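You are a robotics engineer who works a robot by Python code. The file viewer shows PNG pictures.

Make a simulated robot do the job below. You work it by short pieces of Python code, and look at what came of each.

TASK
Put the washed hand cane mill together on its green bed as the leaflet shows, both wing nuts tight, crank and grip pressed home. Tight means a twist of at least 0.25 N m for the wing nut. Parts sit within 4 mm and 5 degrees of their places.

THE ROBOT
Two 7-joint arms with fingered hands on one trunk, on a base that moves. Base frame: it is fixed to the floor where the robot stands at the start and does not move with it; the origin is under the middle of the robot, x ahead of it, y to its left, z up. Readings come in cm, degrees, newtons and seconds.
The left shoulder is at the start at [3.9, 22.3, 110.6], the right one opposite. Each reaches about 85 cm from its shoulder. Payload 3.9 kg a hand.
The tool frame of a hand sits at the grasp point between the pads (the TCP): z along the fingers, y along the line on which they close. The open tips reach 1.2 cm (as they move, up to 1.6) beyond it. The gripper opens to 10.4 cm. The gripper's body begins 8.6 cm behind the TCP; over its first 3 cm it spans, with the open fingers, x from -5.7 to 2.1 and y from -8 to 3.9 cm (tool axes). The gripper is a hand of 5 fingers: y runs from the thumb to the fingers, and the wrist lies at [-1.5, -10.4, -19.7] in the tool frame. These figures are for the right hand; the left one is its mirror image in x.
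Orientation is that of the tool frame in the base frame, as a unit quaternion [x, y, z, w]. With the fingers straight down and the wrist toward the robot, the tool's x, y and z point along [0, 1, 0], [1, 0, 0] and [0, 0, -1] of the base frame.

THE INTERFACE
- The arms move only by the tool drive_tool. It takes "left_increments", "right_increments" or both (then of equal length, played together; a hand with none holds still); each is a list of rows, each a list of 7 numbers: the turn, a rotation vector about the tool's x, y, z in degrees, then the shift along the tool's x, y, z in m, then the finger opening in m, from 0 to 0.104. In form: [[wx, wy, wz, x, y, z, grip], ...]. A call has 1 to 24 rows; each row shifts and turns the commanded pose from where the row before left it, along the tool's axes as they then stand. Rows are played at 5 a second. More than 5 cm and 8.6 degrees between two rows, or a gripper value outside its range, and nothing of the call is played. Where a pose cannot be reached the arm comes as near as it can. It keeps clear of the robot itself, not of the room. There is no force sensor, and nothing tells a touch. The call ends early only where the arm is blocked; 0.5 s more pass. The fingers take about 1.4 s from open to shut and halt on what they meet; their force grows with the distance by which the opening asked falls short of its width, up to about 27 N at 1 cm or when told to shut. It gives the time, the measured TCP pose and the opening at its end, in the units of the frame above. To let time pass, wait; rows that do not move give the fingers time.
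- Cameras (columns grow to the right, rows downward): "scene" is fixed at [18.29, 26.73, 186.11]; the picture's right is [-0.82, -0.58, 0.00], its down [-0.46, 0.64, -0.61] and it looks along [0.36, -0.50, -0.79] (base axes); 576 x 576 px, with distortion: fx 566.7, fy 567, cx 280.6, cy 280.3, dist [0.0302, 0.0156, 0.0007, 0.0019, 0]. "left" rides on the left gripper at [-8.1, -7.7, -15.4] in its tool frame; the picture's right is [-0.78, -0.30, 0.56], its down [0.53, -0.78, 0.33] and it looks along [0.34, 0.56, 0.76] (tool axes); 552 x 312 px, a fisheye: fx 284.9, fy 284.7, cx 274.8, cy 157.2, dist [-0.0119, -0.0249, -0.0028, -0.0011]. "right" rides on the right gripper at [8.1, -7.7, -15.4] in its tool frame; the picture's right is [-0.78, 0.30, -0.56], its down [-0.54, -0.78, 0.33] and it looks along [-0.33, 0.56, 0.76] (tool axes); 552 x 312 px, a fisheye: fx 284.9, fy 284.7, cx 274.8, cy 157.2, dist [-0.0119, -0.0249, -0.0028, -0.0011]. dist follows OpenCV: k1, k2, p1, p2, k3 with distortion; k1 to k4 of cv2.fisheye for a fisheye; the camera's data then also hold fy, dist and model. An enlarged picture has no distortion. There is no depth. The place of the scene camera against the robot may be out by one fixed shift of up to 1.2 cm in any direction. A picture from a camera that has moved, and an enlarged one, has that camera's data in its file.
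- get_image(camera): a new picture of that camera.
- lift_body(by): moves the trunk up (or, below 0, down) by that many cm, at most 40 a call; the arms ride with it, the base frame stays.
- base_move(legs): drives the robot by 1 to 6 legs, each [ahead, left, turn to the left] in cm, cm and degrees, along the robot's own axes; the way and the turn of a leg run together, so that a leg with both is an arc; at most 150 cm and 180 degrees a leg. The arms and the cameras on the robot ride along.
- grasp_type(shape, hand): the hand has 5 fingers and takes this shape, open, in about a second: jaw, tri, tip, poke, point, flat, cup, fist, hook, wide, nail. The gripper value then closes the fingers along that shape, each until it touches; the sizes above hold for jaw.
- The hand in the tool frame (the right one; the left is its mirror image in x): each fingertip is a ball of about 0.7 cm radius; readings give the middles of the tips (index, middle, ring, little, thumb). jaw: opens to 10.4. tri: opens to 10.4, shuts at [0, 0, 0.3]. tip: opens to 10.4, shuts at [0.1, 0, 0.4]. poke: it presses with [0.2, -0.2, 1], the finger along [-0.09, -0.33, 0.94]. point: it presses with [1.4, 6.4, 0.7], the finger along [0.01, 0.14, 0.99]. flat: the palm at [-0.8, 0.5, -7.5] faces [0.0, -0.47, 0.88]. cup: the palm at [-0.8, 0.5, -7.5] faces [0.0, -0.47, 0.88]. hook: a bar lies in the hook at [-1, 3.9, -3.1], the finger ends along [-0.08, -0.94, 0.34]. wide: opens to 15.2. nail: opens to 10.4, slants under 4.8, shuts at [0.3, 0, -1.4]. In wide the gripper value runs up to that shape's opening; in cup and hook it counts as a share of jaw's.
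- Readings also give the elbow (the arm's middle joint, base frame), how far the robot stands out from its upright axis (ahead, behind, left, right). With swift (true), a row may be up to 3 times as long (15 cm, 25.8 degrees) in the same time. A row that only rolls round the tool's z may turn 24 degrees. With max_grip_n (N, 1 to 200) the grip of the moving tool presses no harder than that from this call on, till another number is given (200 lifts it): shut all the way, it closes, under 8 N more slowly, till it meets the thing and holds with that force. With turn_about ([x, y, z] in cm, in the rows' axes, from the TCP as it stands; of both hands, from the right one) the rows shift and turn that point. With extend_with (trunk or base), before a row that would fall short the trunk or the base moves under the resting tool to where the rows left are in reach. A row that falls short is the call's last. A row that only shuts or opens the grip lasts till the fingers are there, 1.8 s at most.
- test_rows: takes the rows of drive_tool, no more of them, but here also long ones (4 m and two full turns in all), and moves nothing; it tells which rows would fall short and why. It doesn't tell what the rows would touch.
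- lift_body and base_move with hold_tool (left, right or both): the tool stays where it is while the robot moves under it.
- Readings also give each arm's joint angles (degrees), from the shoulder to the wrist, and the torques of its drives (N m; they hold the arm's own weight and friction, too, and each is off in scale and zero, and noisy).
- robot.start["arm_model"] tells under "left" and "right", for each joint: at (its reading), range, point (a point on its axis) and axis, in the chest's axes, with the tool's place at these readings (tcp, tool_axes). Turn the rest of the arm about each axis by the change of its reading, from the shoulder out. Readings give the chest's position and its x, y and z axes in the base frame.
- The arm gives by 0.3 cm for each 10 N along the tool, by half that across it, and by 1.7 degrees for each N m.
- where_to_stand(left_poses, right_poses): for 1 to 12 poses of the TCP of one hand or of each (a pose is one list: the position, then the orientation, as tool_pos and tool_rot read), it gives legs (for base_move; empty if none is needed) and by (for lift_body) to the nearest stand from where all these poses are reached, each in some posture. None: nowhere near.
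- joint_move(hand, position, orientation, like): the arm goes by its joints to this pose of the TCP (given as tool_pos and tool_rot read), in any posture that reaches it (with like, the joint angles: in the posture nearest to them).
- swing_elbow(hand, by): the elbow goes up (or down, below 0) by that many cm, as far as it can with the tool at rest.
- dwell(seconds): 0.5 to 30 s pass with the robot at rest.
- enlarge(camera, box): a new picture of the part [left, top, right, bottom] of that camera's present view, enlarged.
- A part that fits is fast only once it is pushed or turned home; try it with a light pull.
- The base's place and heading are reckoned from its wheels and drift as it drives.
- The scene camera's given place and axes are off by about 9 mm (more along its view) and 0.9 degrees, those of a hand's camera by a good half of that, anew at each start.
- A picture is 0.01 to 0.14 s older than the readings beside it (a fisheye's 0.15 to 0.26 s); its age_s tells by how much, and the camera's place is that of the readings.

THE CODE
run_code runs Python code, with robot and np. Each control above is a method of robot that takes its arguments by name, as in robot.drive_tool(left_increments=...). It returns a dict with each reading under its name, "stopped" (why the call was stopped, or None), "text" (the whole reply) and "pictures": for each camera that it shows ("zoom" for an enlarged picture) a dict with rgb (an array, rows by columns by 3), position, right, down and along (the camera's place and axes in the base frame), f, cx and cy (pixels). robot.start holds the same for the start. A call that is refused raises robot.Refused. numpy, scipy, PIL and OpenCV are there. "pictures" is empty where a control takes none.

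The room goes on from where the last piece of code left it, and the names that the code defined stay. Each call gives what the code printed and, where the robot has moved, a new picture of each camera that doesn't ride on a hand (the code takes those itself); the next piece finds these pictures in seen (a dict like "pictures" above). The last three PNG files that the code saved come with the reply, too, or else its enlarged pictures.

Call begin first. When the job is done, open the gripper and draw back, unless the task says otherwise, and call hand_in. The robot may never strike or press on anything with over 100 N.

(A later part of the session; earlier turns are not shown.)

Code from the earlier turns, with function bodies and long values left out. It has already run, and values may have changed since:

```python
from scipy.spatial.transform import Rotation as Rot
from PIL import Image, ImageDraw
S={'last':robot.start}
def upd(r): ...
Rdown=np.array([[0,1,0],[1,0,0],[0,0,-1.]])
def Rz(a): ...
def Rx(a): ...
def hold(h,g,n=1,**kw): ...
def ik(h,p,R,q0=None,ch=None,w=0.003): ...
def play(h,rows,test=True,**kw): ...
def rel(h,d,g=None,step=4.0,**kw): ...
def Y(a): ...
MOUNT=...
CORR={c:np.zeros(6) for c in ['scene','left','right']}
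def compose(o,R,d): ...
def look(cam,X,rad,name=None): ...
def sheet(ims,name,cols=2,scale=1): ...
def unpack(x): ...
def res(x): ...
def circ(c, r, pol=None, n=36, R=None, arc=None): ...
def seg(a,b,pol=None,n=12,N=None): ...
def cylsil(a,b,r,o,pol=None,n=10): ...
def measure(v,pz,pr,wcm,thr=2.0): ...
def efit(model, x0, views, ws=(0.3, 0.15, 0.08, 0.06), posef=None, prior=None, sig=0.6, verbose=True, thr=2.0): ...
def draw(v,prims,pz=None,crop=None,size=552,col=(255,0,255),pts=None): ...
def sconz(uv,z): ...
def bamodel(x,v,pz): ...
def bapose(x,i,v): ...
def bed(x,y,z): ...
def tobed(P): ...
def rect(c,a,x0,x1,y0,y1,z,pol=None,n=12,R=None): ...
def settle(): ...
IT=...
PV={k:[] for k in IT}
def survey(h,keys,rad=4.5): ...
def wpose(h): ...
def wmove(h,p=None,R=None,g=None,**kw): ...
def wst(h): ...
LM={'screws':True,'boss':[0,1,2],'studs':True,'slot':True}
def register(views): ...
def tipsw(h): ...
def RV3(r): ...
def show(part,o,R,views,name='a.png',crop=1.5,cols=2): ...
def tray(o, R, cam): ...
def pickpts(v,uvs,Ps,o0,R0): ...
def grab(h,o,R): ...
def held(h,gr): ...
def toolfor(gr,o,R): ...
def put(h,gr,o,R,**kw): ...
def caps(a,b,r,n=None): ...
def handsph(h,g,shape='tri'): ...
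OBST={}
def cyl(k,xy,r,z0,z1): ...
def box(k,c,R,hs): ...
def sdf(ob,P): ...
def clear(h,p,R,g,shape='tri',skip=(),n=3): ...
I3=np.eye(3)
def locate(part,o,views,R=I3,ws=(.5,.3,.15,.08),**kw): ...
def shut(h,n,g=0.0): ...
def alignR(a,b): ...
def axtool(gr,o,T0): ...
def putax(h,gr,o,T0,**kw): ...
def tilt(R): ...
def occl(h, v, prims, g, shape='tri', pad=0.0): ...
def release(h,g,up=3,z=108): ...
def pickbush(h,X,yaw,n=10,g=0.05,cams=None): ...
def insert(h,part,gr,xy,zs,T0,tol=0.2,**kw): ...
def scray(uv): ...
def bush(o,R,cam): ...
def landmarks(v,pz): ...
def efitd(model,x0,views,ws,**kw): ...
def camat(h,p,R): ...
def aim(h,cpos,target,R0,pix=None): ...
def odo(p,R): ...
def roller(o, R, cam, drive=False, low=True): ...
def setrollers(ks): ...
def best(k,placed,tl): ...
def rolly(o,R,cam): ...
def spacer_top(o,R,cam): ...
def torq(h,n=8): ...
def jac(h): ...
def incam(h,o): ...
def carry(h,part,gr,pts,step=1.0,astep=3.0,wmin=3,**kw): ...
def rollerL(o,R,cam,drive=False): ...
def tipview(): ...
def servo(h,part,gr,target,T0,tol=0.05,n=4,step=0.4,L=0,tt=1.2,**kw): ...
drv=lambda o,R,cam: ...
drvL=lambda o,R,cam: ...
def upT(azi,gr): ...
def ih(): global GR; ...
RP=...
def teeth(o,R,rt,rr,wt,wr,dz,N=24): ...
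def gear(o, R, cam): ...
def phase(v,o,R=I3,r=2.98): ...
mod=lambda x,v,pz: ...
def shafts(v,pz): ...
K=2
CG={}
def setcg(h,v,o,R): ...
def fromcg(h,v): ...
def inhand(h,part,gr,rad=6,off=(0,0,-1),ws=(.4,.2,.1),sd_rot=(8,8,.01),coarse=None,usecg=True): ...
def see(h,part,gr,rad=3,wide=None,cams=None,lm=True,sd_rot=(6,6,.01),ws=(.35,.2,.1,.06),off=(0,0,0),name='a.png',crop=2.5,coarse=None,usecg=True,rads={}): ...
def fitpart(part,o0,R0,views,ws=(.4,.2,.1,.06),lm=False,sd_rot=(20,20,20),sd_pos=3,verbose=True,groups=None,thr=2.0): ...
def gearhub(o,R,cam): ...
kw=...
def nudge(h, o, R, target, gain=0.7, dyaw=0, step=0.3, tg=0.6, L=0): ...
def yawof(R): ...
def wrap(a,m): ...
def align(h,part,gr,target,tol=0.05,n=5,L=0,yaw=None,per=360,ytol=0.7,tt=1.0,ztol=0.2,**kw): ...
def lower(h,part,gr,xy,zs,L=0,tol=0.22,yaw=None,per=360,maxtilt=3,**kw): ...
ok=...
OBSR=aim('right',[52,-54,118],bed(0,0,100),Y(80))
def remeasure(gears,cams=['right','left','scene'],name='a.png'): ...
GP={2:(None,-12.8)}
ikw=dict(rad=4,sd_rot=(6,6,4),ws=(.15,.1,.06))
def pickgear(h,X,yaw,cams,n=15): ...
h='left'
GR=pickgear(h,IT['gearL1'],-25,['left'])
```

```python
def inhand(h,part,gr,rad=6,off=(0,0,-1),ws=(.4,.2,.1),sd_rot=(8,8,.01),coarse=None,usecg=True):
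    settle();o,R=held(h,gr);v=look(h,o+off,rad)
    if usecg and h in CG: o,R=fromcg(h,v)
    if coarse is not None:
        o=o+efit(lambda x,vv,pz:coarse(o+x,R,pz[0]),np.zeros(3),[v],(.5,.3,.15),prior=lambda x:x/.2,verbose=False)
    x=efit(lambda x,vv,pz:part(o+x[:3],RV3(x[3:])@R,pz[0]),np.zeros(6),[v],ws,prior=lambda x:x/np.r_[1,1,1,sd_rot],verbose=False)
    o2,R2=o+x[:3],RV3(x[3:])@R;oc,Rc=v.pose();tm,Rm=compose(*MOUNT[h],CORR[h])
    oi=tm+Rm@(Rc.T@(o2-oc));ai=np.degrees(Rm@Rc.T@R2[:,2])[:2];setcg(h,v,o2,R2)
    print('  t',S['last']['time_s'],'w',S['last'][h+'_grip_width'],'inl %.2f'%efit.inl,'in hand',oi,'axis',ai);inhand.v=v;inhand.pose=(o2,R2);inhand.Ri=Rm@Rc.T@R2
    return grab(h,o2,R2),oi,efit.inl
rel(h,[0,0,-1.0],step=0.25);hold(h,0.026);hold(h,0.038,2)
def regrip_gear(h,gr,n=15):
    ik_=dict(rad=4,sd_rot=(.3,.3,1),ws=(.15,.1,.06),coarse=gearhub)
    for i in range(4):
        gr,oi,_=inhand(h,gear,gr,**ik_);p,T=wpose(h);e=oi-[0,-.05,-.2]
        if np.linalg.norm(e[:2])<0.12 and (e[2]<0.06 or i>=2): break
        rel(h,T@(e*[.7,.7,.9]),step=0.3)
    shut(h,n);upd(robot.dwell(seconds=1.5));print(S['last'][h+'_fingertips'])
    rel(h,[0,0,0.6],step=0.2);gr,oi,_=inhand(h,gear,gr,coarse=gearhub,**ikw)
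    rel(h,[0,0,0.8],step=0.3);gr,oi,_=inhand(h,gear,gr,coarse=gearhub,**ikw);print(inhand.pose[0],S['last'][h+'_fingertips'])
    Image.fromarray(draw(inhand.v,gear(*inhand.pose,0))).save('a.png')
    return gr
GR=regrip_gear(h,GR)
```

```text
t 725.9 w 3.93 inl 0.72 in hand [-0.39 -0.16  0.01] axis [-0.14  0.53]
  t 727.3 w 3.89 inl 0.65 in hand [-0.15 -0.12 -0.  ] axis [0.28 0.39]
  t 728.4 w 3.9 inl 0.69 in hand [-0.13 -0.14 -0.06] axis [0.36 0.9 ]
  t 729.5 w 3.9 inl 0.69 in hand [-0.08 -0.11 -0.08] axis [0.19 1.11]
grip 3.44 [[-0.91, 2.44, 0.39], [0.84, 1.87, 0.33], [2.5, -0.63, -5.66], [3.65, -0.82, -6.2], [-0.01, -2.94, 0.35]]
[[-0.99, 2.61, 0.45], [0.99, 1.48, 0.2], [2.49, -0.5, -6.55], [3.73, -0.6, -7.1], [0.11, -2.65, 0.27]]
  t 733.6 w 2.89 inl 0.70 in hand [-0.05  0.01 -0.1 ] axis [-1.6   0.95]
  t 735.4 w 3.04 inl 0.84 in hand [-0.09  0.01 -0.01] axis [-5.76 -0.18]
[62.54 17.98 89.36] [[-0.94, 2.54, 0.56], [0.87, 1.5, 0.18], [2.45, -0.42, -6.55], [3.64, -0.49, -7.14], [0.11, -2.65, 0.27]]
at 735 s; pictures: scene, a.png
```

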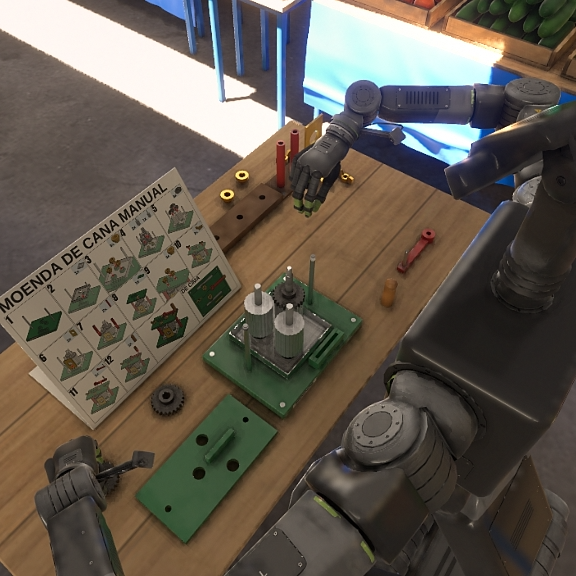

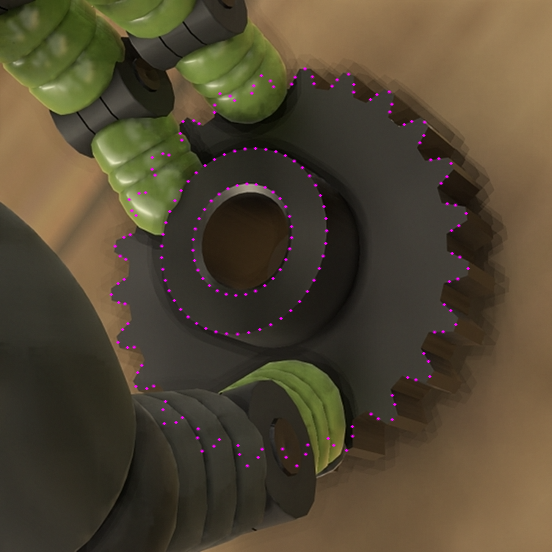

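```python
rel(h,[0,0,-0.95],step=0.25);hold(h,0.036);hold(h,0.044,2);rel(h,[0,0,0.5],step=0.3)
def regrip_gear(h,gr,n=15):
    ik_=dict(rad=4,sd_rot=(.3,.3,1),ws=(.15,.1,.06),coarse=gearhub)
    CG.pop(h,None)
    for i in range(4):
        gr,oi,_=inhand(h,gear,gr,usecg=False,**ik_);p,T=wpose(h);e=oi-[0,-.05,.3]
        if np.linalg.norm(e[:2])<0.1 and abs(e[2])<0.15: break
        rel(h,T@(e*[.7,.7,.9]),step=0.3);gr=grab(h,*inhand.pose)
    hold(h,0.0295,3);print(S['last'][h+'_fingertips'])
    gr,oi,_=inhand(h,gear,gr,**ik_);rel(h,[0,0,-(oi[2]+0.2)],step=0.2)
    gr,oi,_=inhand(h,gear,gr,**ik_)
    shut(h,n);upd(robot.dwell(seconds=1.5));print(S['last'][h+'_fingertips'])
    rel(h,[0,0,0.6],step=0.2);gr,oi,_=inhand(h,gear,gr,coarse=gearhub,**ikw)
    rel(h,[0,0,0.8],step=0.3);gr,oi,_=inhand(h,gear,gr,coarse=gearhub,**ikw);print(inhand.pose[0],S['last'][h+'_fingertips'])
    Image.fromarray(draw(inhand.v,gear(*inhand.pose,0))).save('a.png')
    return gr
settle();v=look(h,IT['gearL1']-[0,0,1],4);o,R=locate(gearhub,IT['gearL1'],[v]);o,R=fitpart(gear,o,Rz(phase(v,o)[0]),[v],ws=(.12,.08,.05),sd_rot=(.01,.01,3))
GR=regrip_gear(h,grab(h,o,R))
```

```text
fit n 76 inl 0.91 med px 0.12
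 part [62.58 18.15 88.49] ypr [ 0.  0. -0.] sd [0.12 0.12 0.12 0.01 0.01 0.01]
fit n 183 inl 0.90 med px 0.11
 part [62.58 18.16 88.5 ] ypr [ 4.96  0.   -0.  ] sd [0.12 0.12 0.12 0.01 0.01 0.1 ]
  t 741.6 w 4.43 inl 0.87 in hand [0.04 0.02 0.5 ] axis [-0.05  0.09]
  t 742.7 w 4.43 inl 0.90 in hand [-0.01 -0.    0.4 ] axis [-0.02  0.08]
[[-0.86, 2.15, 0.46], [0.9, 2.17, 0.42], [2.51, -0.74, -5.56], [3.54, -0.86, -6.17], [-0.02, -2.31, 0.32]]
  t 744.6 w 3.18 inl 0.83 in hand [-0.02  0.05  0.39] axis [-0.01  0.11]
  t 746.3 w 2.72 inl 0.80 in hand [0.01 0.07 0.01] axis [-0.01  0.23]
grip 2.26 [[-0.9, 1.81, 0.41], [0.84, 1.69, 0.24], [2.51, -0.43, -6.35], [3.72, -0.59, -7.04], [0.03, -1.79, 0.16]]
[[-0.9, 1.81, 0.41], [0.84, 1.69, 0.24], [2.54, -0.43, -6.51], [3.72, -0.59, -7.04], [0.03, -1.79, 0.16]]
  t 750.6 w 2.04 inl 0.80 in hand [-0.11  0.18  0.1 ] axis [-0.77  0.77]
  t 752.3 w 1.99 inl 0.81 in hand [-0.07  0.18  0.12] axis [0.37 1.44]
[62.73 17.96 89.46] [[-0.79, 1.93, 0.45], [0.9, 1.65, 0.38], [2.51, -0.31, -6.54], [3.67, -0.56, -7.1], [-0.03, -1.66, 0.28]]
at 752 s; pictures: scene, a.png
```

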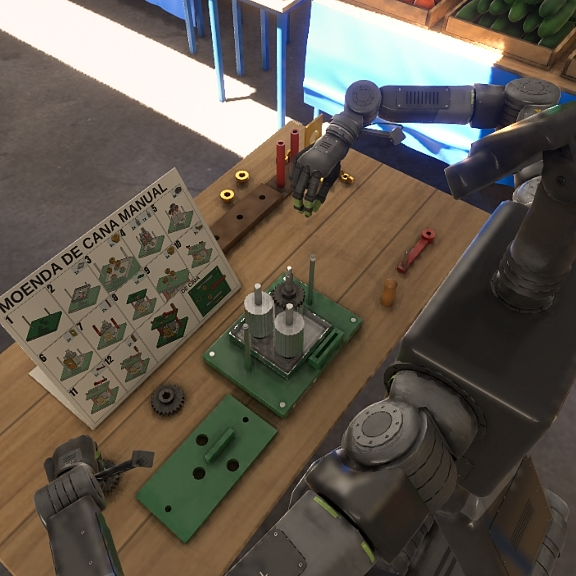

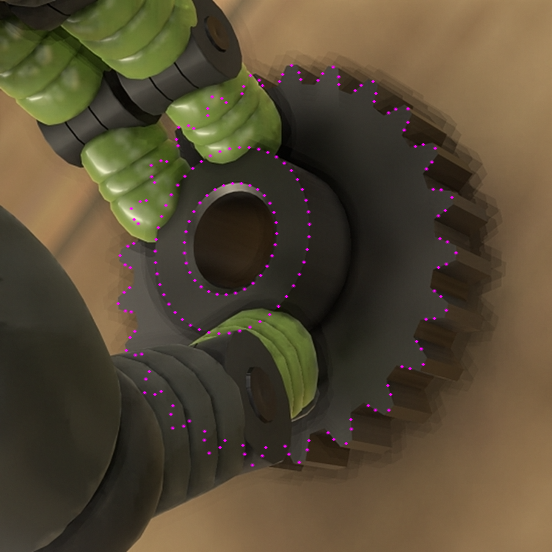

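```python
play(h,[[0,0,0,0,0.01,-0.005,0.0],[0,0,0,0.01,0,0.005,0.0],[0,0,0,0,-0.01,-0.005,0.0],[0,0,0,-0.01,0,0.005,0.0]]*3)
GR,oi,_=inhand(h,gear,GR,coarse=gearhub,**ikw)
assert abs(oi[2])<0.25 and efit.inl>.6
K=0;T1=Y(-3)
for k in (0,1): OBST.pop('G%d'%k,None);OBST.pop('G%dh'%k,None)
print([clear(h,[*RP[K][:2],100.7+dz],T1,3.8,n=2,skip=['G2','R0']) for dz in (0,2,4,7)])
pts=[([61,14,94],Y(-25)),([61,2,96],Y(-25)),([60,-4,107.6],Y(-25)),([54,-17,107.6],Y(-10)),([*RP[K][:2],107.5],T1)]
for p,T in pts: print(clear(h,*axtool(GR,p,T),2.5,n=2))
GR=carry(h,gear,GR,pts,step=1.2,wmin=1.3,coarse=gearhub,**ikw);wst(h)
LM['rtops']=[0,1];LM['extra']=[shafts]
kw=dict(rad=4.5,wide=(bed(-1,0,98),9),cams=['left','right'],off=(0,0,-1.5),crop=1.5,sd_rot=(6,6,4),ws=(.15,.1,.06),coarse=gearhub)
GR=see(h,gear,GR,**kw)
sheet([draw(v,landmarks(v,v.pose())) for v in see.views],'b.png',4,0.8)
```

```text
t 755.8 w 1.96 inl 0.75 in hand [-0.06  0.15  0.12] axis [0.2  1.22]
[[(1.0, 'R0s', (-0.0, -3.0, 0.0)), (1.5, 'R1s', (1.0, 4.0, -4.0))], [(1.0, 'R0s', (-0.0, -3.0, 0.0)), (1.9, 'R1s', (1.0, 4.0, -2.0))], [(1.2, 'R0s', (-0.0, -3.0, 0.0)), (2.2, 'R2s', (-1.0, 4.0, -1.0))], [(2.4, 'R2s', (-1.0, 3.0, 0.0)), (3.4, 'R0s', (-0.0, -3.0, 0.0))]]
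[(9.2, 'leaflet', (1.0, 3.0, -1.0)), (22.4, 'stud0', (-8.0, -8.0, -16.0))]
[(9.8, 'leaflet', (1.0, 3.0, -1.0)), (12.8, 'stud0', (-8.0, -8.0, -16.0))]
[(9.7, 'stud0', (-1.0, 2.0, 0.0)), (15.3, 'R1s', (-1.0, 2.0, 0.0))]
[(3.6, 'stud0', (1.0, 2.0, 0.0)), (4.6, 'R1s', (-1.0, 2.0, 0.0))]
[(2.7, 'R2s', (-1.0, 3.0, -0.0)), (3.0, 'R0s', (-0.0, -2.0, 0.0))]
  t 756.4 w 1.96 inl 0.80 in hand [-0.05  0.16  0.13] axis [0.16 1.2 ]
  t 758.7 w 1.96 inl 0.80 in hand [-0.08  0.15  0.14] axis [0.11 1.03]
  t 762.6 w 1.93 inl 0.76 in hand [-0.08  0.13  0.12] axis [0.22 1.17]
  t 765.9 w 1.93 inl 0.79 in hand [-0.09  0.13  0.13] axis [-0.    1.14]
  t 769.7 w 1.97 inl 0.76 in hand [-0.11  0.1   0.13] axis [0.38 0.66]
  t 772.5 w 1.94 inl 0.82 in hand [-0.08  0.1   0.14] axis [0.55 0.52]
left W [ 51.12 -21.28 107.7 ] ypr [-3.04 -0.88  0.59] w 1.94 q [  88.   17.  -84.  136.   56. -110.  107.] el [ 53.   8. 125.]
n 1005 inl 0.74 bed [ -3.57   2.09 107.61] tilt [-0.29 -0.07] yaw 27.8 in hand [-0.26  0.17  0.09] dev [ 0.11 -0.15  0.1   0.03 -0.06  0.21]
at 773 s; pictures: scene, a.png, b.png
```

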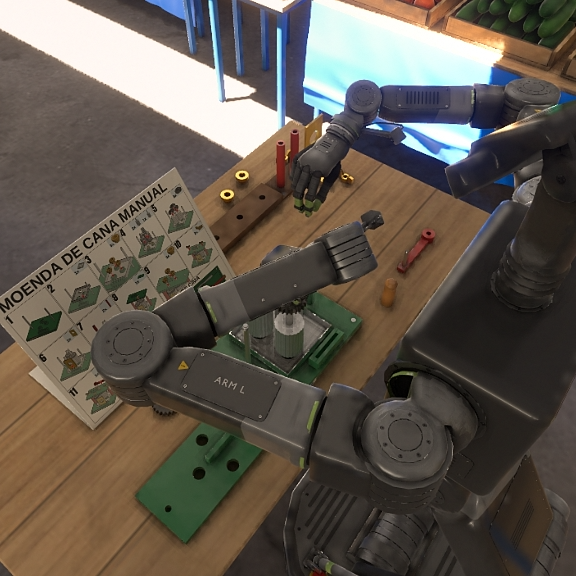

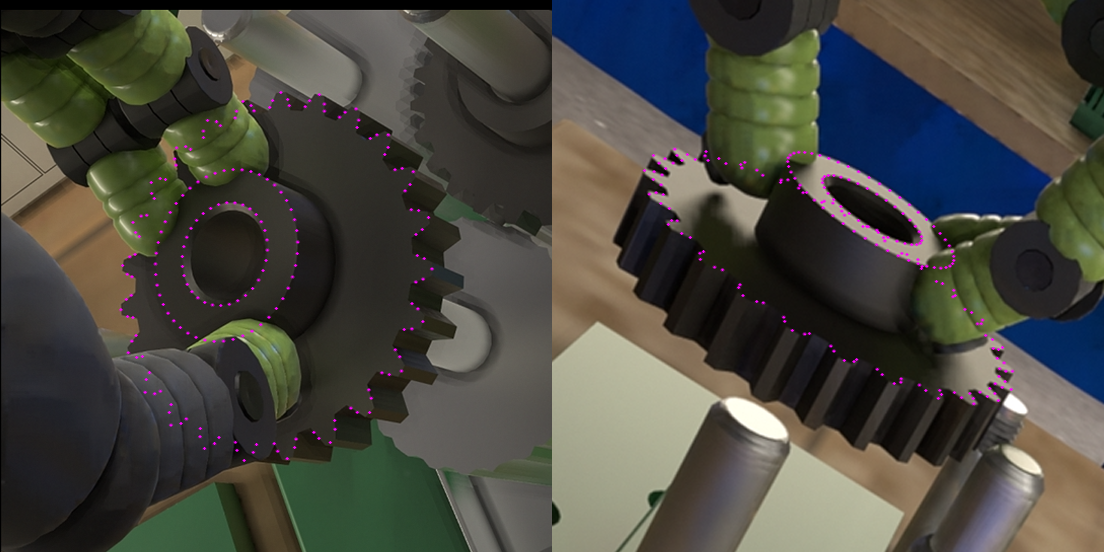

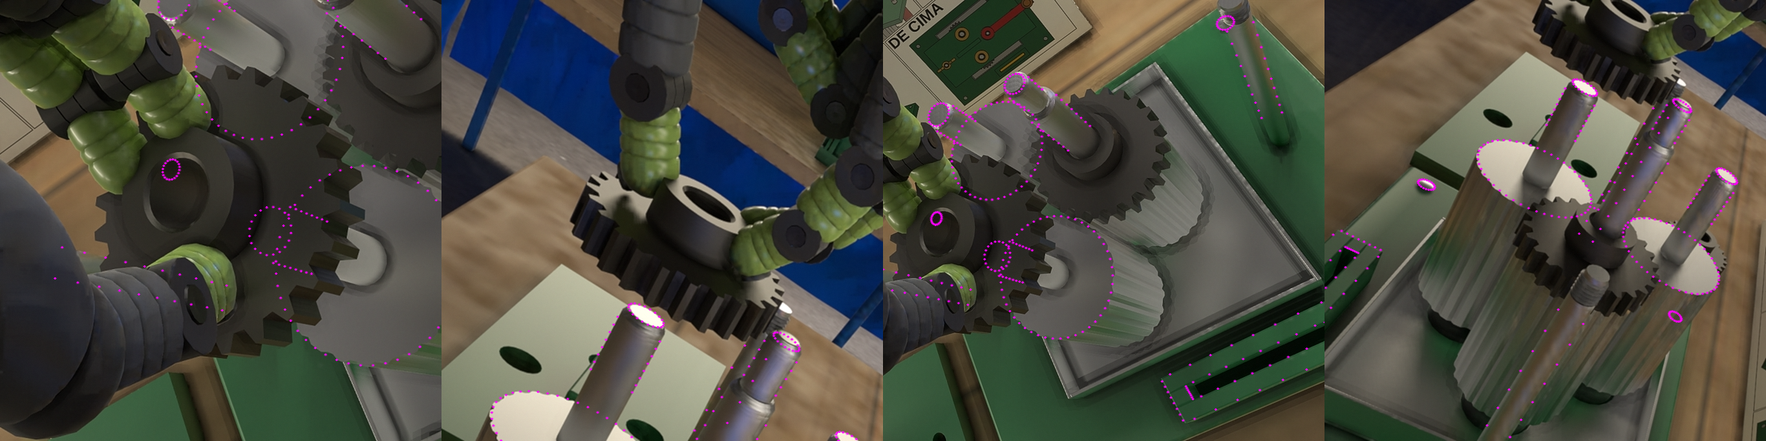

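```python
def meshyaw(k):
    d=RP[k]-GP[2][0];th=np.degrees(np.arctan2(d[1],d[0]));return 2*th-GP[2][1]+187.5
ty=meshyaw(K);print(wrap(ty-yawof(see.pose[1]),15))
GR=align(h,gear,GR,np.r_[RP[K][:2],106.4],tol=0.06,L=2.4,yaw=ty,per=15,ytol=1.5,**kw)
GR,ok=lower(h,gear,GR,RP[K],[105.5,104.5,103.3,102.3],L=1.8,yaw=ty,per=15,**kw)
print(wrap(ty-yawof(see.pose[1]),15))
o,R=see.pose;mp=(RP[K]+RP[2])/2+[0,0,1.3]
vs=[look(c,mp,2.5) for c in ['left','right']]
for v,u in zip(vs,see.views): v.d=u.d.copy()
sheet([draw(v,gear(o,R,0)+gear(GP[2][0],Rz(GP[2][1]),0)) for v in vs],'b.png')
```

```text
5.436904460365838
n 1060 inl 0.70 bed [ -3.63   2.19 106.32] tilt [-0.17 -0.39] yaw 32.1 in hand [-0.33  0.19  0.17] dev [ 0.28 -0.14  0.03  0.08 -0.09  0.11]
   err [0.04 0.03]
n 1042 inl 0.71 bed [ -3.65   2.24 105.51] tilt [0.06 0.11] yaw 34.9 in hand [-0.35  0.16  0.09] dev [ 0.23 -0.14  0.09 -0.03 -0.04  0.09]
n 1028 inl 0.72 bed [ -3.63   2.12 104.52] tilt [ 0.23 -0.69] yaw 34.2 in hand [-0.32  0.08  0.28] dev [ 0.25 -0.15  0.03  0.08 -0.12  0.05]
n 1087 inl 0.71 bed [ -3.62   2.22 103.28] tilt [ 0.15 -0.46] yaw 33.8 in hand [-0.52  0.23  0.15] dev [ 0.21 -0.18  0.03 -0.05 -0.16  0.  ]
n 1047 inl 0.70 bed [ -3.69   2.17 102.34] tilt [ 0.05 -0.17] yaw 33.1 in hand [-0.36  0.11  0.1 ] dev [ 0.14 -0.2   0.07 -0.05 -0.07  0.11]
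0.16539900157113152
at 784 s; pictures: scene, a.png, b.png
```

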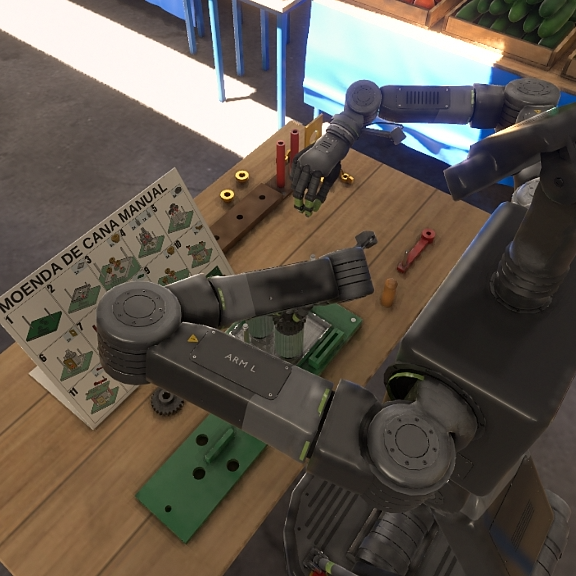

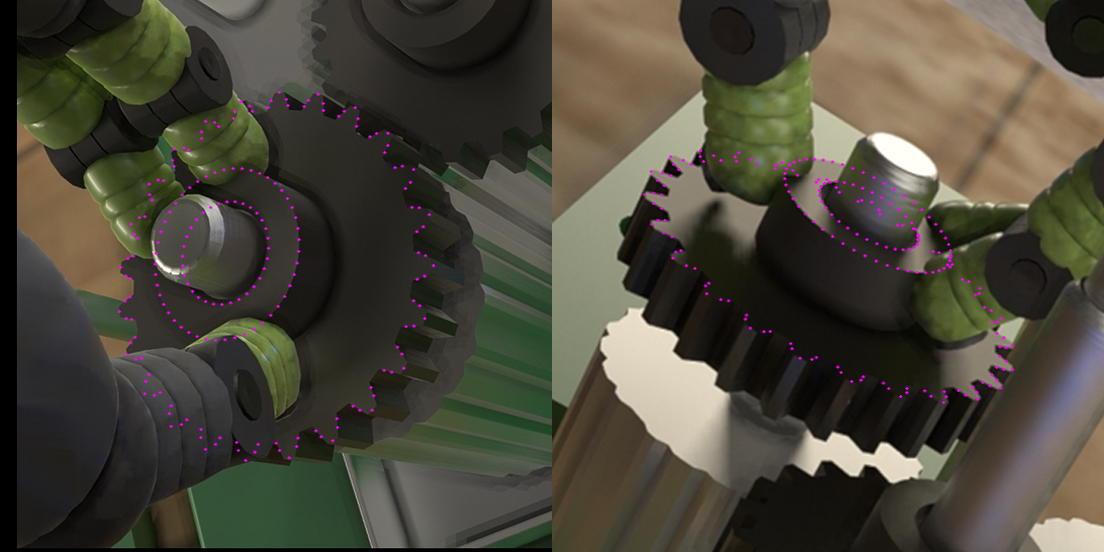

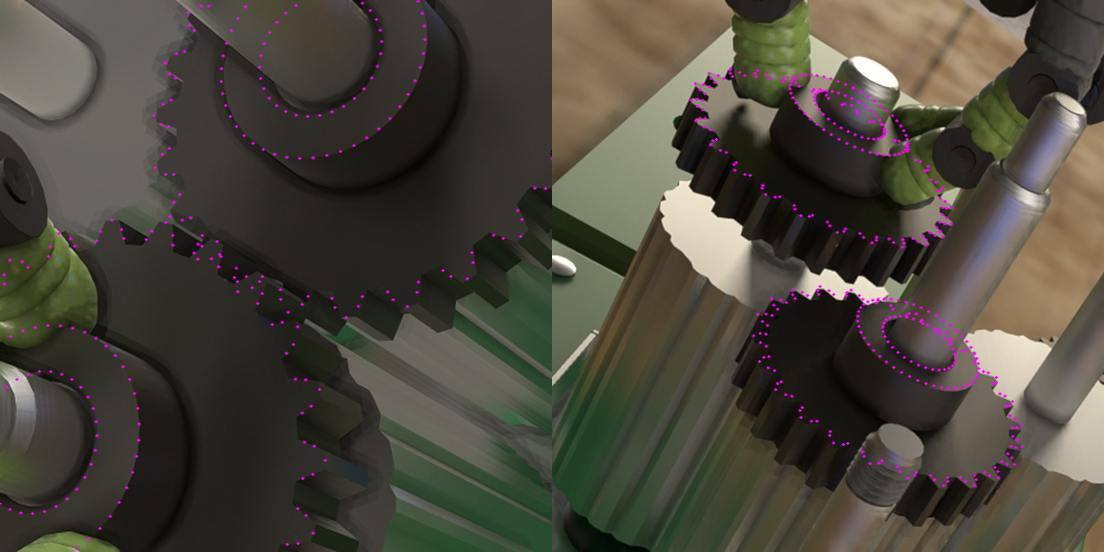

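```python
GR,ok=lower(h,gear,GR,RP[K],[101.5,100.72],L=1.2,yaw=ty,per=15,**kw)
if ok:
    GP[K]=(see.pose[0],yawof(see.pose[1]))
    hold(h,0.026);hold(h,0.037,2);CG.pop(h)
    rel(h,[0,0,2],step=0.6);rel(h,[0,0,6.5],step=1.2)
    wmove(h,[55,-14,110],Y(-25));wmove(h,[62,-1,104],Y(-35))
    remeasure([2,0],cams=['right','scene'])
    for k in RP: RP[k][2]=98.29
```

```text
n 1015 inl 0.66 bed [ -3.65   2.13 101.57] tilt [-0.46 -0.4 ] yaw 32.5 in hand [-0.24  0.    0.12] dev [ 0.1  -0.05 -0.07  0.18 -0.04 -0.07]
n 1015 inl 0.68 bed [ -3.68   2.2  100.65] tilt [0.21 0.15] yaw 36.5 in hand [-0.45  0.17  0.26] dev [ 0.26 -0.05 -0.09  0.14 -0.12 -0.04]
roller 0 [-3.69  2.2  98.31] [ 0.52 -0.4 ]
roller 1 [ 3.73  2.12 98.27] [-0.18  0.  ]
roller 2 [-0.02 -2.47 98.41] [-0.21 -0.  ]
gear 2 [ -0.06  -2.42 100.67] [0.04 0.07] yaw -12.720758386864732 [np.float64(2.4), np.float64(2.4)]
gear 0 [ -3.7    2.16 100.68] [-0.01 -0.11] yaw 35.39706230689909 [np.float64(5.5), np.float64(5.4)]
at 796 s; pictures: scene, a.png
```

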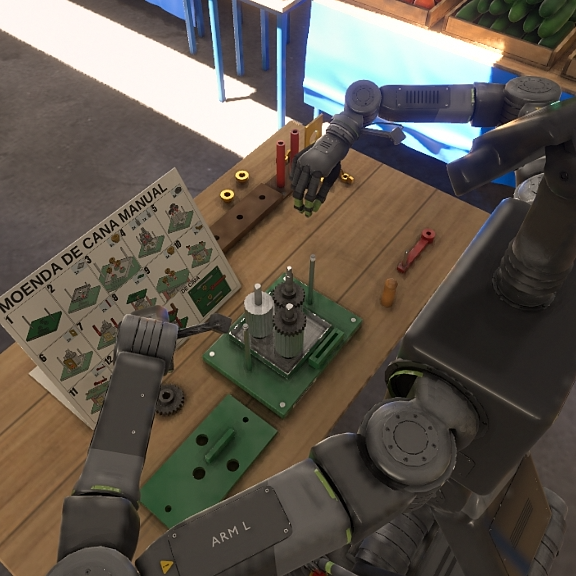

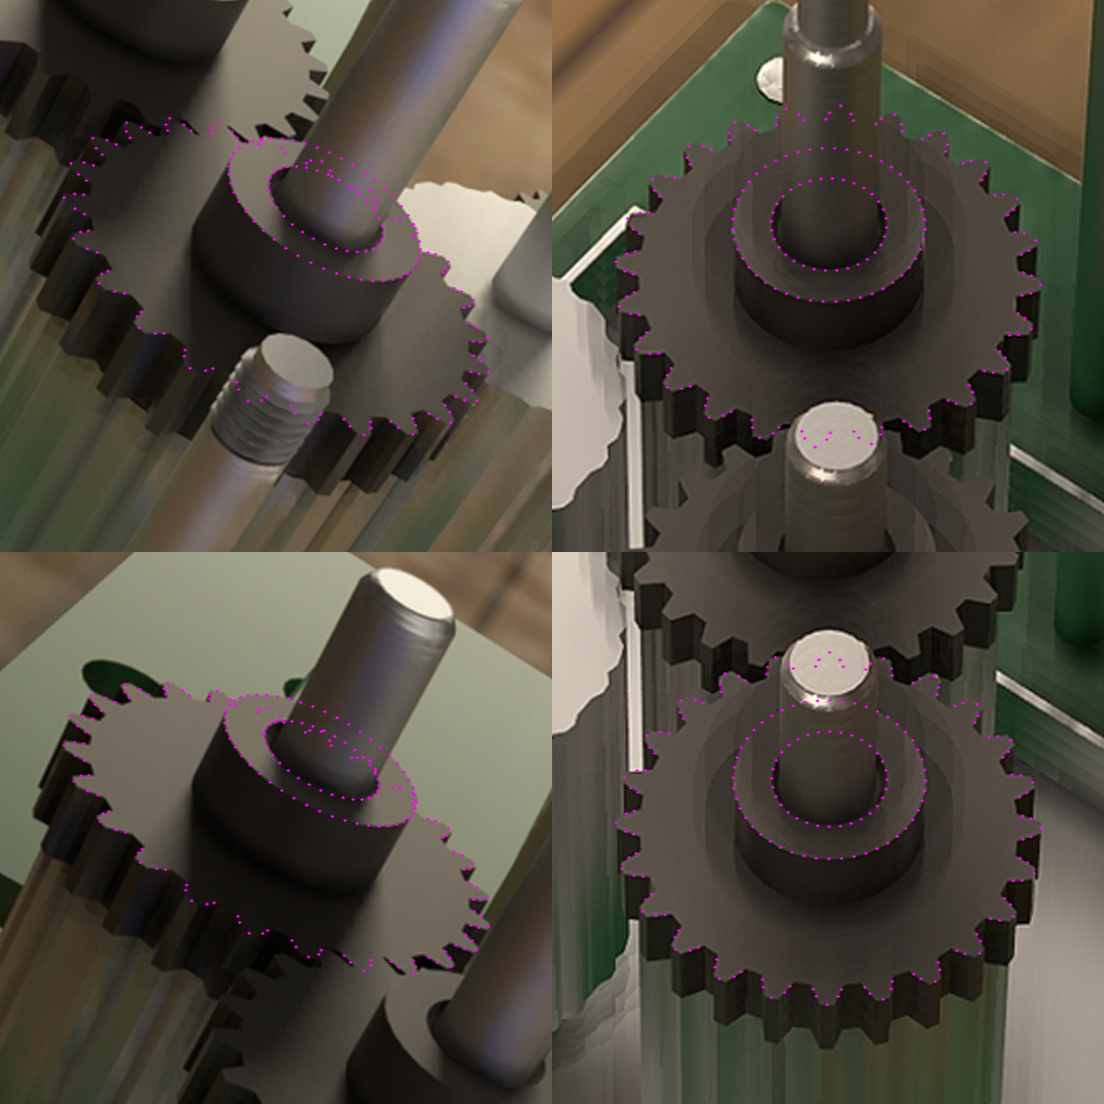

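```python
cyl('G0',RP[0],3.15,98.3,99.5);cyl('G0h',RP[0],1.4,98.3,100.7)
X=IT['gearL2'];wmove(h,X+[0,0,4],Y(-40),0.044);settle()
v=look(h,X-[0,0,1],4);o,R=locate(gearhub,X,[v]);o,R=fitpart(gear,o,Rz(phase(v,o)[0]),[v],ws=(.12,.08,.05),sd_rot=(.01,.01,3))
wmove(h,o+[0,0,1.2],Y(-40),step=1.0)
GR=regrip_gear(h,grab(h,o,R))
play(h,[[0,0,0,0,0.01,-0.005,0.0],[0,0,0,0.01,0,0.005,0.0],[0,0,0,0,-0.01,-0.005,0.0],[0,0,0,-0.01,0,0.005,0.0]]*2)
GR,oi,_=inhand(h,gear,GR,coarse=gearhub,**ikw)
```

```text
fit n 77 inl 0.88 med px 0.11
 part [64.1   0.23 88.45] ypr [ 0.  0. -0.] sd [0.12 0.13 0.12 0.01 0.01 0.01]
fit n 191 inl 0.87 med px 0.12
 part [64.11  0.24 88.47] ypr [-0.15  0.   -0.  ] sd [0.12 0.12 0.12 0.01 0.01 0.1 ]
  t 798.9 w 4.26 inl 0.84 in hand [0.08 0.07 1.5 ] axis [-0.22  0.07]
  t 800.6 w 4.26 inl 0.82 in hand [-0.09  0.03  0.36] axis [-0.19  0.08]
  t 801.9 w 4.26 inl 0.84 in hand [ 0.01 -0.07  0.26] axis [-0.15  0.11]
[[-0.87, 2.19, 0.41], [0.84, 2.2, 0.35], [2.5, -0.64, -5.43], [3.51, -0.81, -6.16], [0.02, -2.16, 0.24]]
  t 803.7 w 2.83 inl 0.81 in hand [ 0.01 -0.01  0.27] axis [-0.13  0.14]
  t 805.2 w 2.88 inl 0.75 in hand [0.08 0.   0.08] axis [-0.07  0.06]
grip 2.21 [[-0.98, 1.7, 0.33], [0.86, 1.7, 0.44], [2.49, -0.67, -5.65], [3.59, -0.84, -6.42], [-0.07, -1.74, 0.26]]
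[[-0.82, 1.66, 0.37], [0.79, 1.61, 0.39], [2.53, -0.46, -6.55], [3.72, -0.51, -7.04], [-0.07, -1.74, 0.26]]
  t 809.3 w 2.15 inl 0.73 in hand [0.1  0.05 0.05] axis [-0.64  0.3 ]
  t 811.0 w 2.15 inl 0.75 in hand [0.1  0.05 0.05] axis [-0.63  0.32]
[64.17  0.21 89.51] [[-0.82, 1.66, 0.37], [0.79, 1.61, 0.39], [2.53, -0.46, -6.55], [3.72, -0.51, -7.04], [-0.07, -1.74, 0.26]]
  t 813.7 w 2.15 inl 0.74 in hand [0.1  0.05 0.06] axis [-0.62  0.33]
at 814 s; pictures: scene, a.png
```

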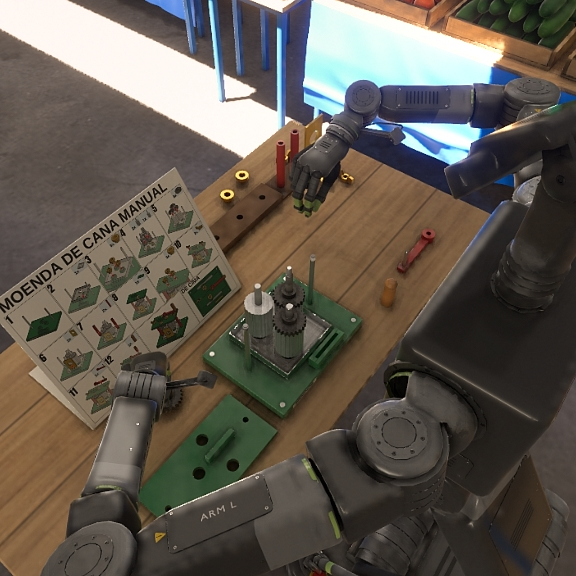

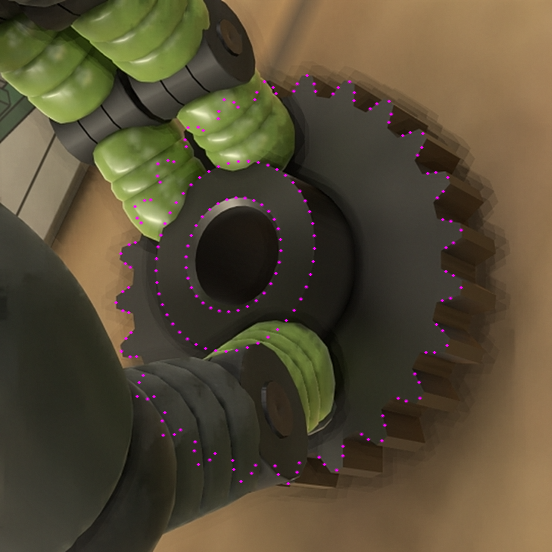

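```python
K=1;T1=Y(-38)
print([clear(h,[*RP[K][:2],100.7+dz],T1,3.8,n=2,skip=['G2','G0','R1','R1s']) for dz in (0,2,4,7)])
pts=[([63.5,-2,96],T1),([62.5,-6,107.6],T1),([*RP[K][:2],107.5],T1)]
GR=carry(h,gear,GR,pts,step=1.2,wmin=1.3,coarse=gearhub,**ikw);wst(h)
LM['rtops']=[1];LM['extra']=[shafts,lambda v,pz:sum([gear(GP[k][0],Rz(GP[k][1]),0)[:2] for k in (0,2)],[])]
kw=dict(rad=4.5,wide=(bed(-1,0,98),9),cams=['left','right'],off=(0,0,-1.5),crop=1.5,sd_rot=(6,6,4),ws=(.15,.1,.06),coarse=gearhub)
GR=see(h,gear,GR,**kw)
ty=meshyaw(K);print(wrap(ty-yawof(see.pose[1]),15))
GR=align(h,gear,GR,np.r_[RP[K][:2],106.4],tol=0.06,L=2.4,yaw=ty,per=15,ytol=1.5,**kw)
GR,ok=lower(h,gear,GR,RP[K],[105.5,104.5,103.3,102.3],L=1.8,yaw=ty,per=15,**kw)
print(wrap(ty-yawof(see.pose[1]),15))
```

```text
[[(2.6, 'R0', (-0.0, -3.0, 0.0)), (2.9, 'G0h', (-0.0, -4.0, -2.0))], [(3.3, 'R0s', (-0.0, -4.0, -2.0)), (3.6, 'G0h', (-0.0, -3.0, 0.0))], [(4.0, 'R0s', (-0.0, -3.0, -0.0)), (4.3, 'R2s', (-1.0, 3.0, 0.0))], [(4.3, 'R2s', (-1.0, 3.0, 0.0)), (5.3, 'R0s', (-0.0, -3.0, 0.0))]]
  t 814.3 w 2.15 inl 0.74 in hand [0.09 0.04 0.05] axis [-0.67  0.35]
  t 816.7 w 2.08 inl 0.70 in hand [0.1  0.05 0.06] axis [-0.78  0.09]
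  t 820.1 w 2.07 inl 0.72 in hand [0.1  0.05 0.06] axis [-0.75  0.32]
  t 824.7 w 1.97 inl 0.77 in hand [0.05 0.06 0.07] axis [-1.42  0.77]
left W [ 58.6  -21.59 107.47] ypr [-37.67  -0.41  -0.72] w 1.97 q [ 99.  33. -97. 124.  63. -63.  62.] el [ 49.  17. 130.]
n 1253 inl 0.76 bed [  3.82   2.06 107.34] tilt [-0.19 -0.46] yaw 6.0 in hand [-0.09  0.15  0.14] dev [ 0.03 -0.1  -0.    0.14  0.04  0.05]
6.402418275353682
n 1239 inl 0.77 bed [  3.77   2.18 106.51] tilt [0.7  0.76] yaw 12.8 in hand [0.05 0.06 0.12] dev [ 0.08 -0.2   0.04  0.07 -0.11 -0.01]
   err [0.01 0.02]
n 1248 inl 0.75 bed [  3.76   2.17 105.53] tilt [0.48 0.76] yaw 11.5 in hand [0.05 0.05 0.1 ] dev [ 0.16 -0.05 -0.01  0.13 -0.09  0.06]
n 1309 inl 0.74 bed [  3.65   2.17 104.51] tilt [-0.35  0.48] yaw 11.1 in hand [-0.05  0.    0.11] dev [ 0.19 -0.06 -0.08  0.09 -0.08 -0.01]
n 1381 inl 0.73 bed [  3.65   2.1  103.25] tilt [-0.66  0.35] yaw 13.8 in hand [-0.06  0.    0.05] dev [ 0.   -0.06 -0.04  0.08 -0.09  0.01]
n 1400 inl 0.73 bed [  3.73   2.09 102.4 ] tilt [-0.41  0.  ] yaw 12.7 in hand [-0.03  0.03  0.08] dev [ 0.1  -0.02  0.07  0.08 -0.09 -0.06]
-0.2780668854622377
at 836 s; pictures: scene, a.png
```

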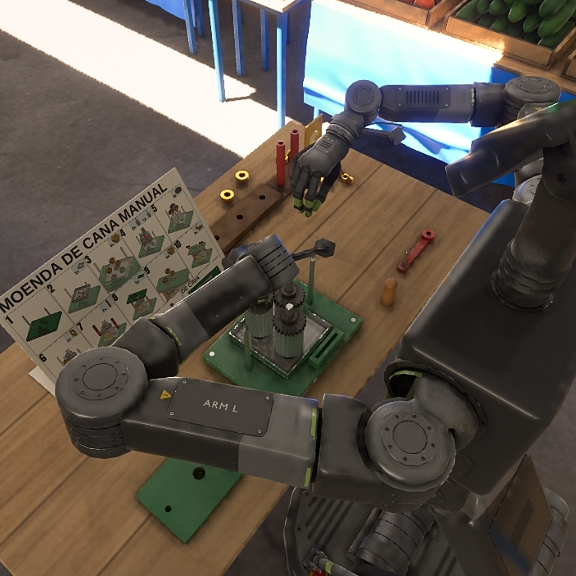

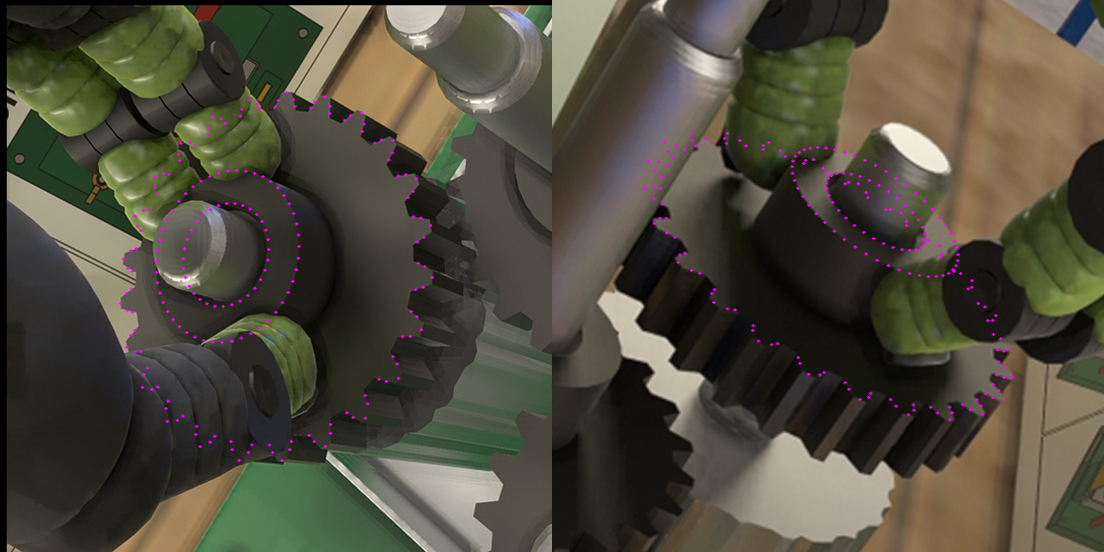

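```python
GR,ok=lower(h,gear,GR,RP[K],[101.5,100.72],L=1.2,yaw=ty,per=15,**kw)
if ok:
    GP[K]=(see.pose[0],yawof(see.pose[1]))
    hold(h,0.026);hold(h,0.037,2);CG.pop(h)
    rel(h,[0,0,2],step=0.6);rel(h,[0,0,6.5],step=1.2)
    cyl('G1',RP[1],3.15,98.3,99.5);cyl('G1h',RP[1],1.4,98.3,100.7)
    wmove(h,[60,-5,110],Y(-35));wmove(h,[56,14,108],Y(-45))
    LM['extra']=[shafts];LM['rtops']=[]
    remeasure([2,0,1],cams=['right','scene'],name='b.png')
    for k in RP: RP[k][2]=98.29
    sheet([look('right',bed(0,0,100),8),look('scene',bed(0,0,100),8)],'a.png')
```

```text
n 1381 inl 0.75 bed [  3.7    2.08 101.45] tilt [-0.28  0.07] yaw 12.5 in hand [-0.17  0.09  0.  ] dev [ 0.13 -0.03 -0.02  0.14 -0.11  0.03]
n 1376 inl 0.76 bed [  3.79   2.14 100.71] tilt [0.02 0.06] yaw 12.7 in hand [-0.08  0.07  0.09] dev [ 0.22 -0.19  0.07  0.16 -0.11 -0.03]
roller 0 [-3.68  2.21 98.28] [ 0.43 -0.71]
roller 1 [ 3.78  2.12 98.26] [-0.14 -0.1 ]
roller 2 [-0.01 -2.48 98.39] [-0.16 -0.05]
gear 2 [ -0.05  -2.43 100.65] [0.05 0.03] yaw -12.720516291413391 [np.float64(2.7), np.float64(2.4)]
gear 0 [ -3.69   2.15 100.66] [ 0.03 -0.11] yaw 35.378330802525014 [np.float64(5.5), np.float64(5.4)]
gear 1 [  3.81   2.14 100.65] [0.07 0.04] yaw 12.607412577877529 [np.float64(-2.6), np.float64(-2.2)]
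at 848 s; pictures: scene, b.png, a.png
```

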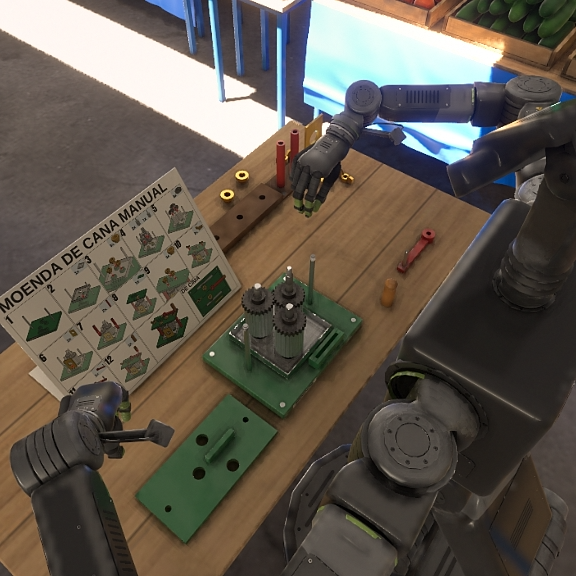

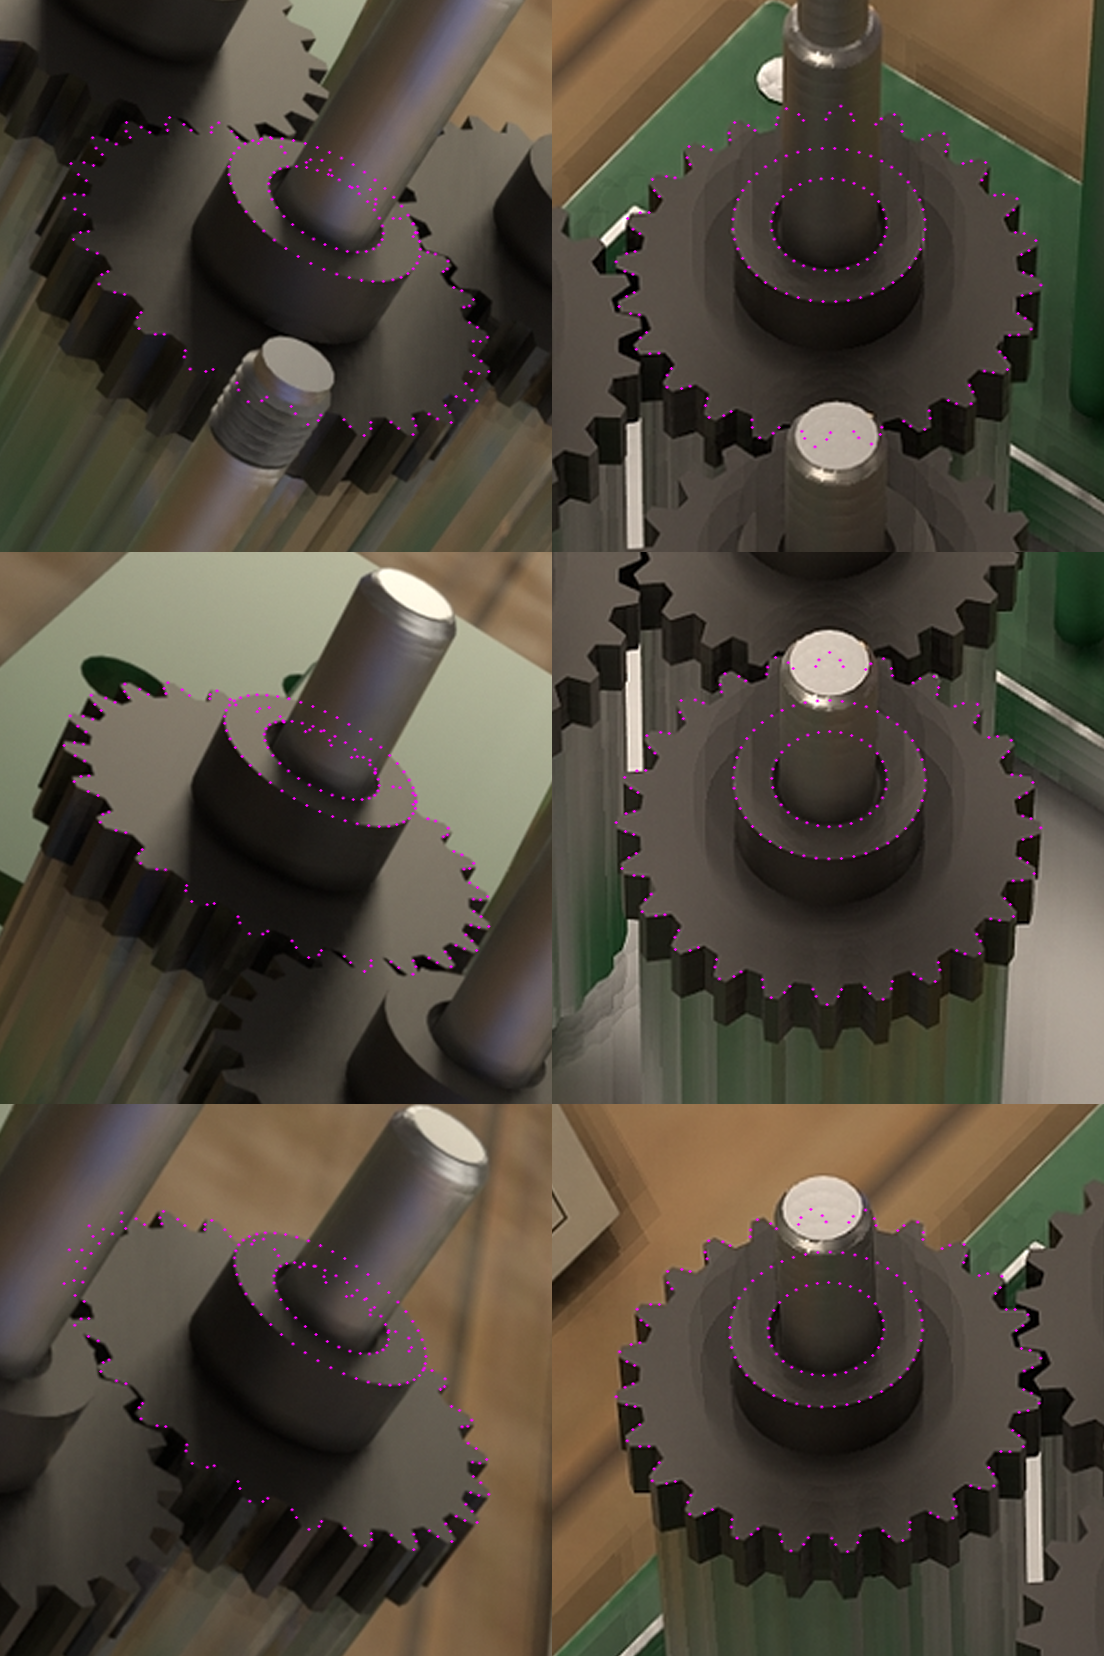

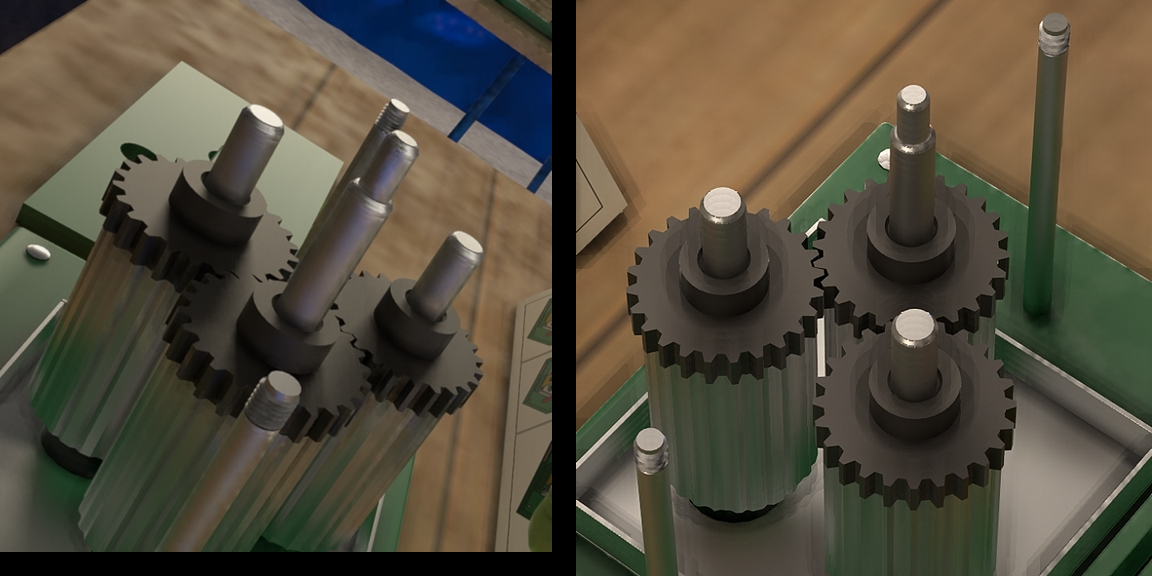

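```python
h='right'
wmove('right',[62,-48,112],Y(60),0.104)
wmove('left',[54,24,112],Y(-40))
r=upd(robot.base_move(legs=[[0,-10,0]]));print(r['stopped'],r['robot x, y, heading'])
LM.update(bush={},boss=[],extra=[shafts],shafts=[0,1,2],rtops=[])
RV=[]
for p,a_ in [([55,-34,116],50),([52,-26,117],35)]:
    wmove('right',p,Y(a_));settle();RV.append(look('right',bed(-2,0,93),14))
register(RV)
sheet([draw(v,landmarks(v,v.pose())) for v in RV],'b.png',cols=3)
wmove(h,[64,-55,112],Y(20));wmove(h,[70,-78,106],Y(0)@Rx(-15));wst(h)
for k in ['s1','s2','fp']: PV[k]=[]
IT['s1']=np.array([82.2,-61,96]);IT['s2']=np.array([82,-66.6,96]);IT['fp']=np.array([82,-75,93])
a=survey(h,['s2','fp'],7.5)
wmove(h,[72,-86,104],Y(35)@Rx(-10));wst(h);b=survey(h,['s2','fp'],7.5)
c=[look('scene',IT[k],7.5) for k in ['s2','fp']]
for k,v in zip(['s2','fp'],c): PV[k].append(v)
sheet([a[0],b[0],c[0],a[1],b[1],c[1]],'a.png',3)
```

```text
None [20.1, -31.29, -0.2]
fit n 579 inl 0.87 med px 0.19
blobs 7 odo [-0.08 -0.18  0.02] dev [[-0.08 -0.01  0.06  0.1   0.09  0.05]
 [ 0.01  0.05  0.05  0.05  0.13 -0.03]]
right W [ 69.85 -77.88 105.9 ] ypr [  0.   -15.11   0.17] w 9.7 q [ 85.  85. -92. 103.  64. -35.  31.] el [ 25. -86. 126.]
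right W [ 72.03 -85.9  103.86] ypr [ 34.89 -10.21   0.03] w 9.7 q [ 82.  70. -87.  54. 133. -59. -66.] el [ 34. -84. 124.]
at 874 s; pictures: scene, b.png, a.png
```

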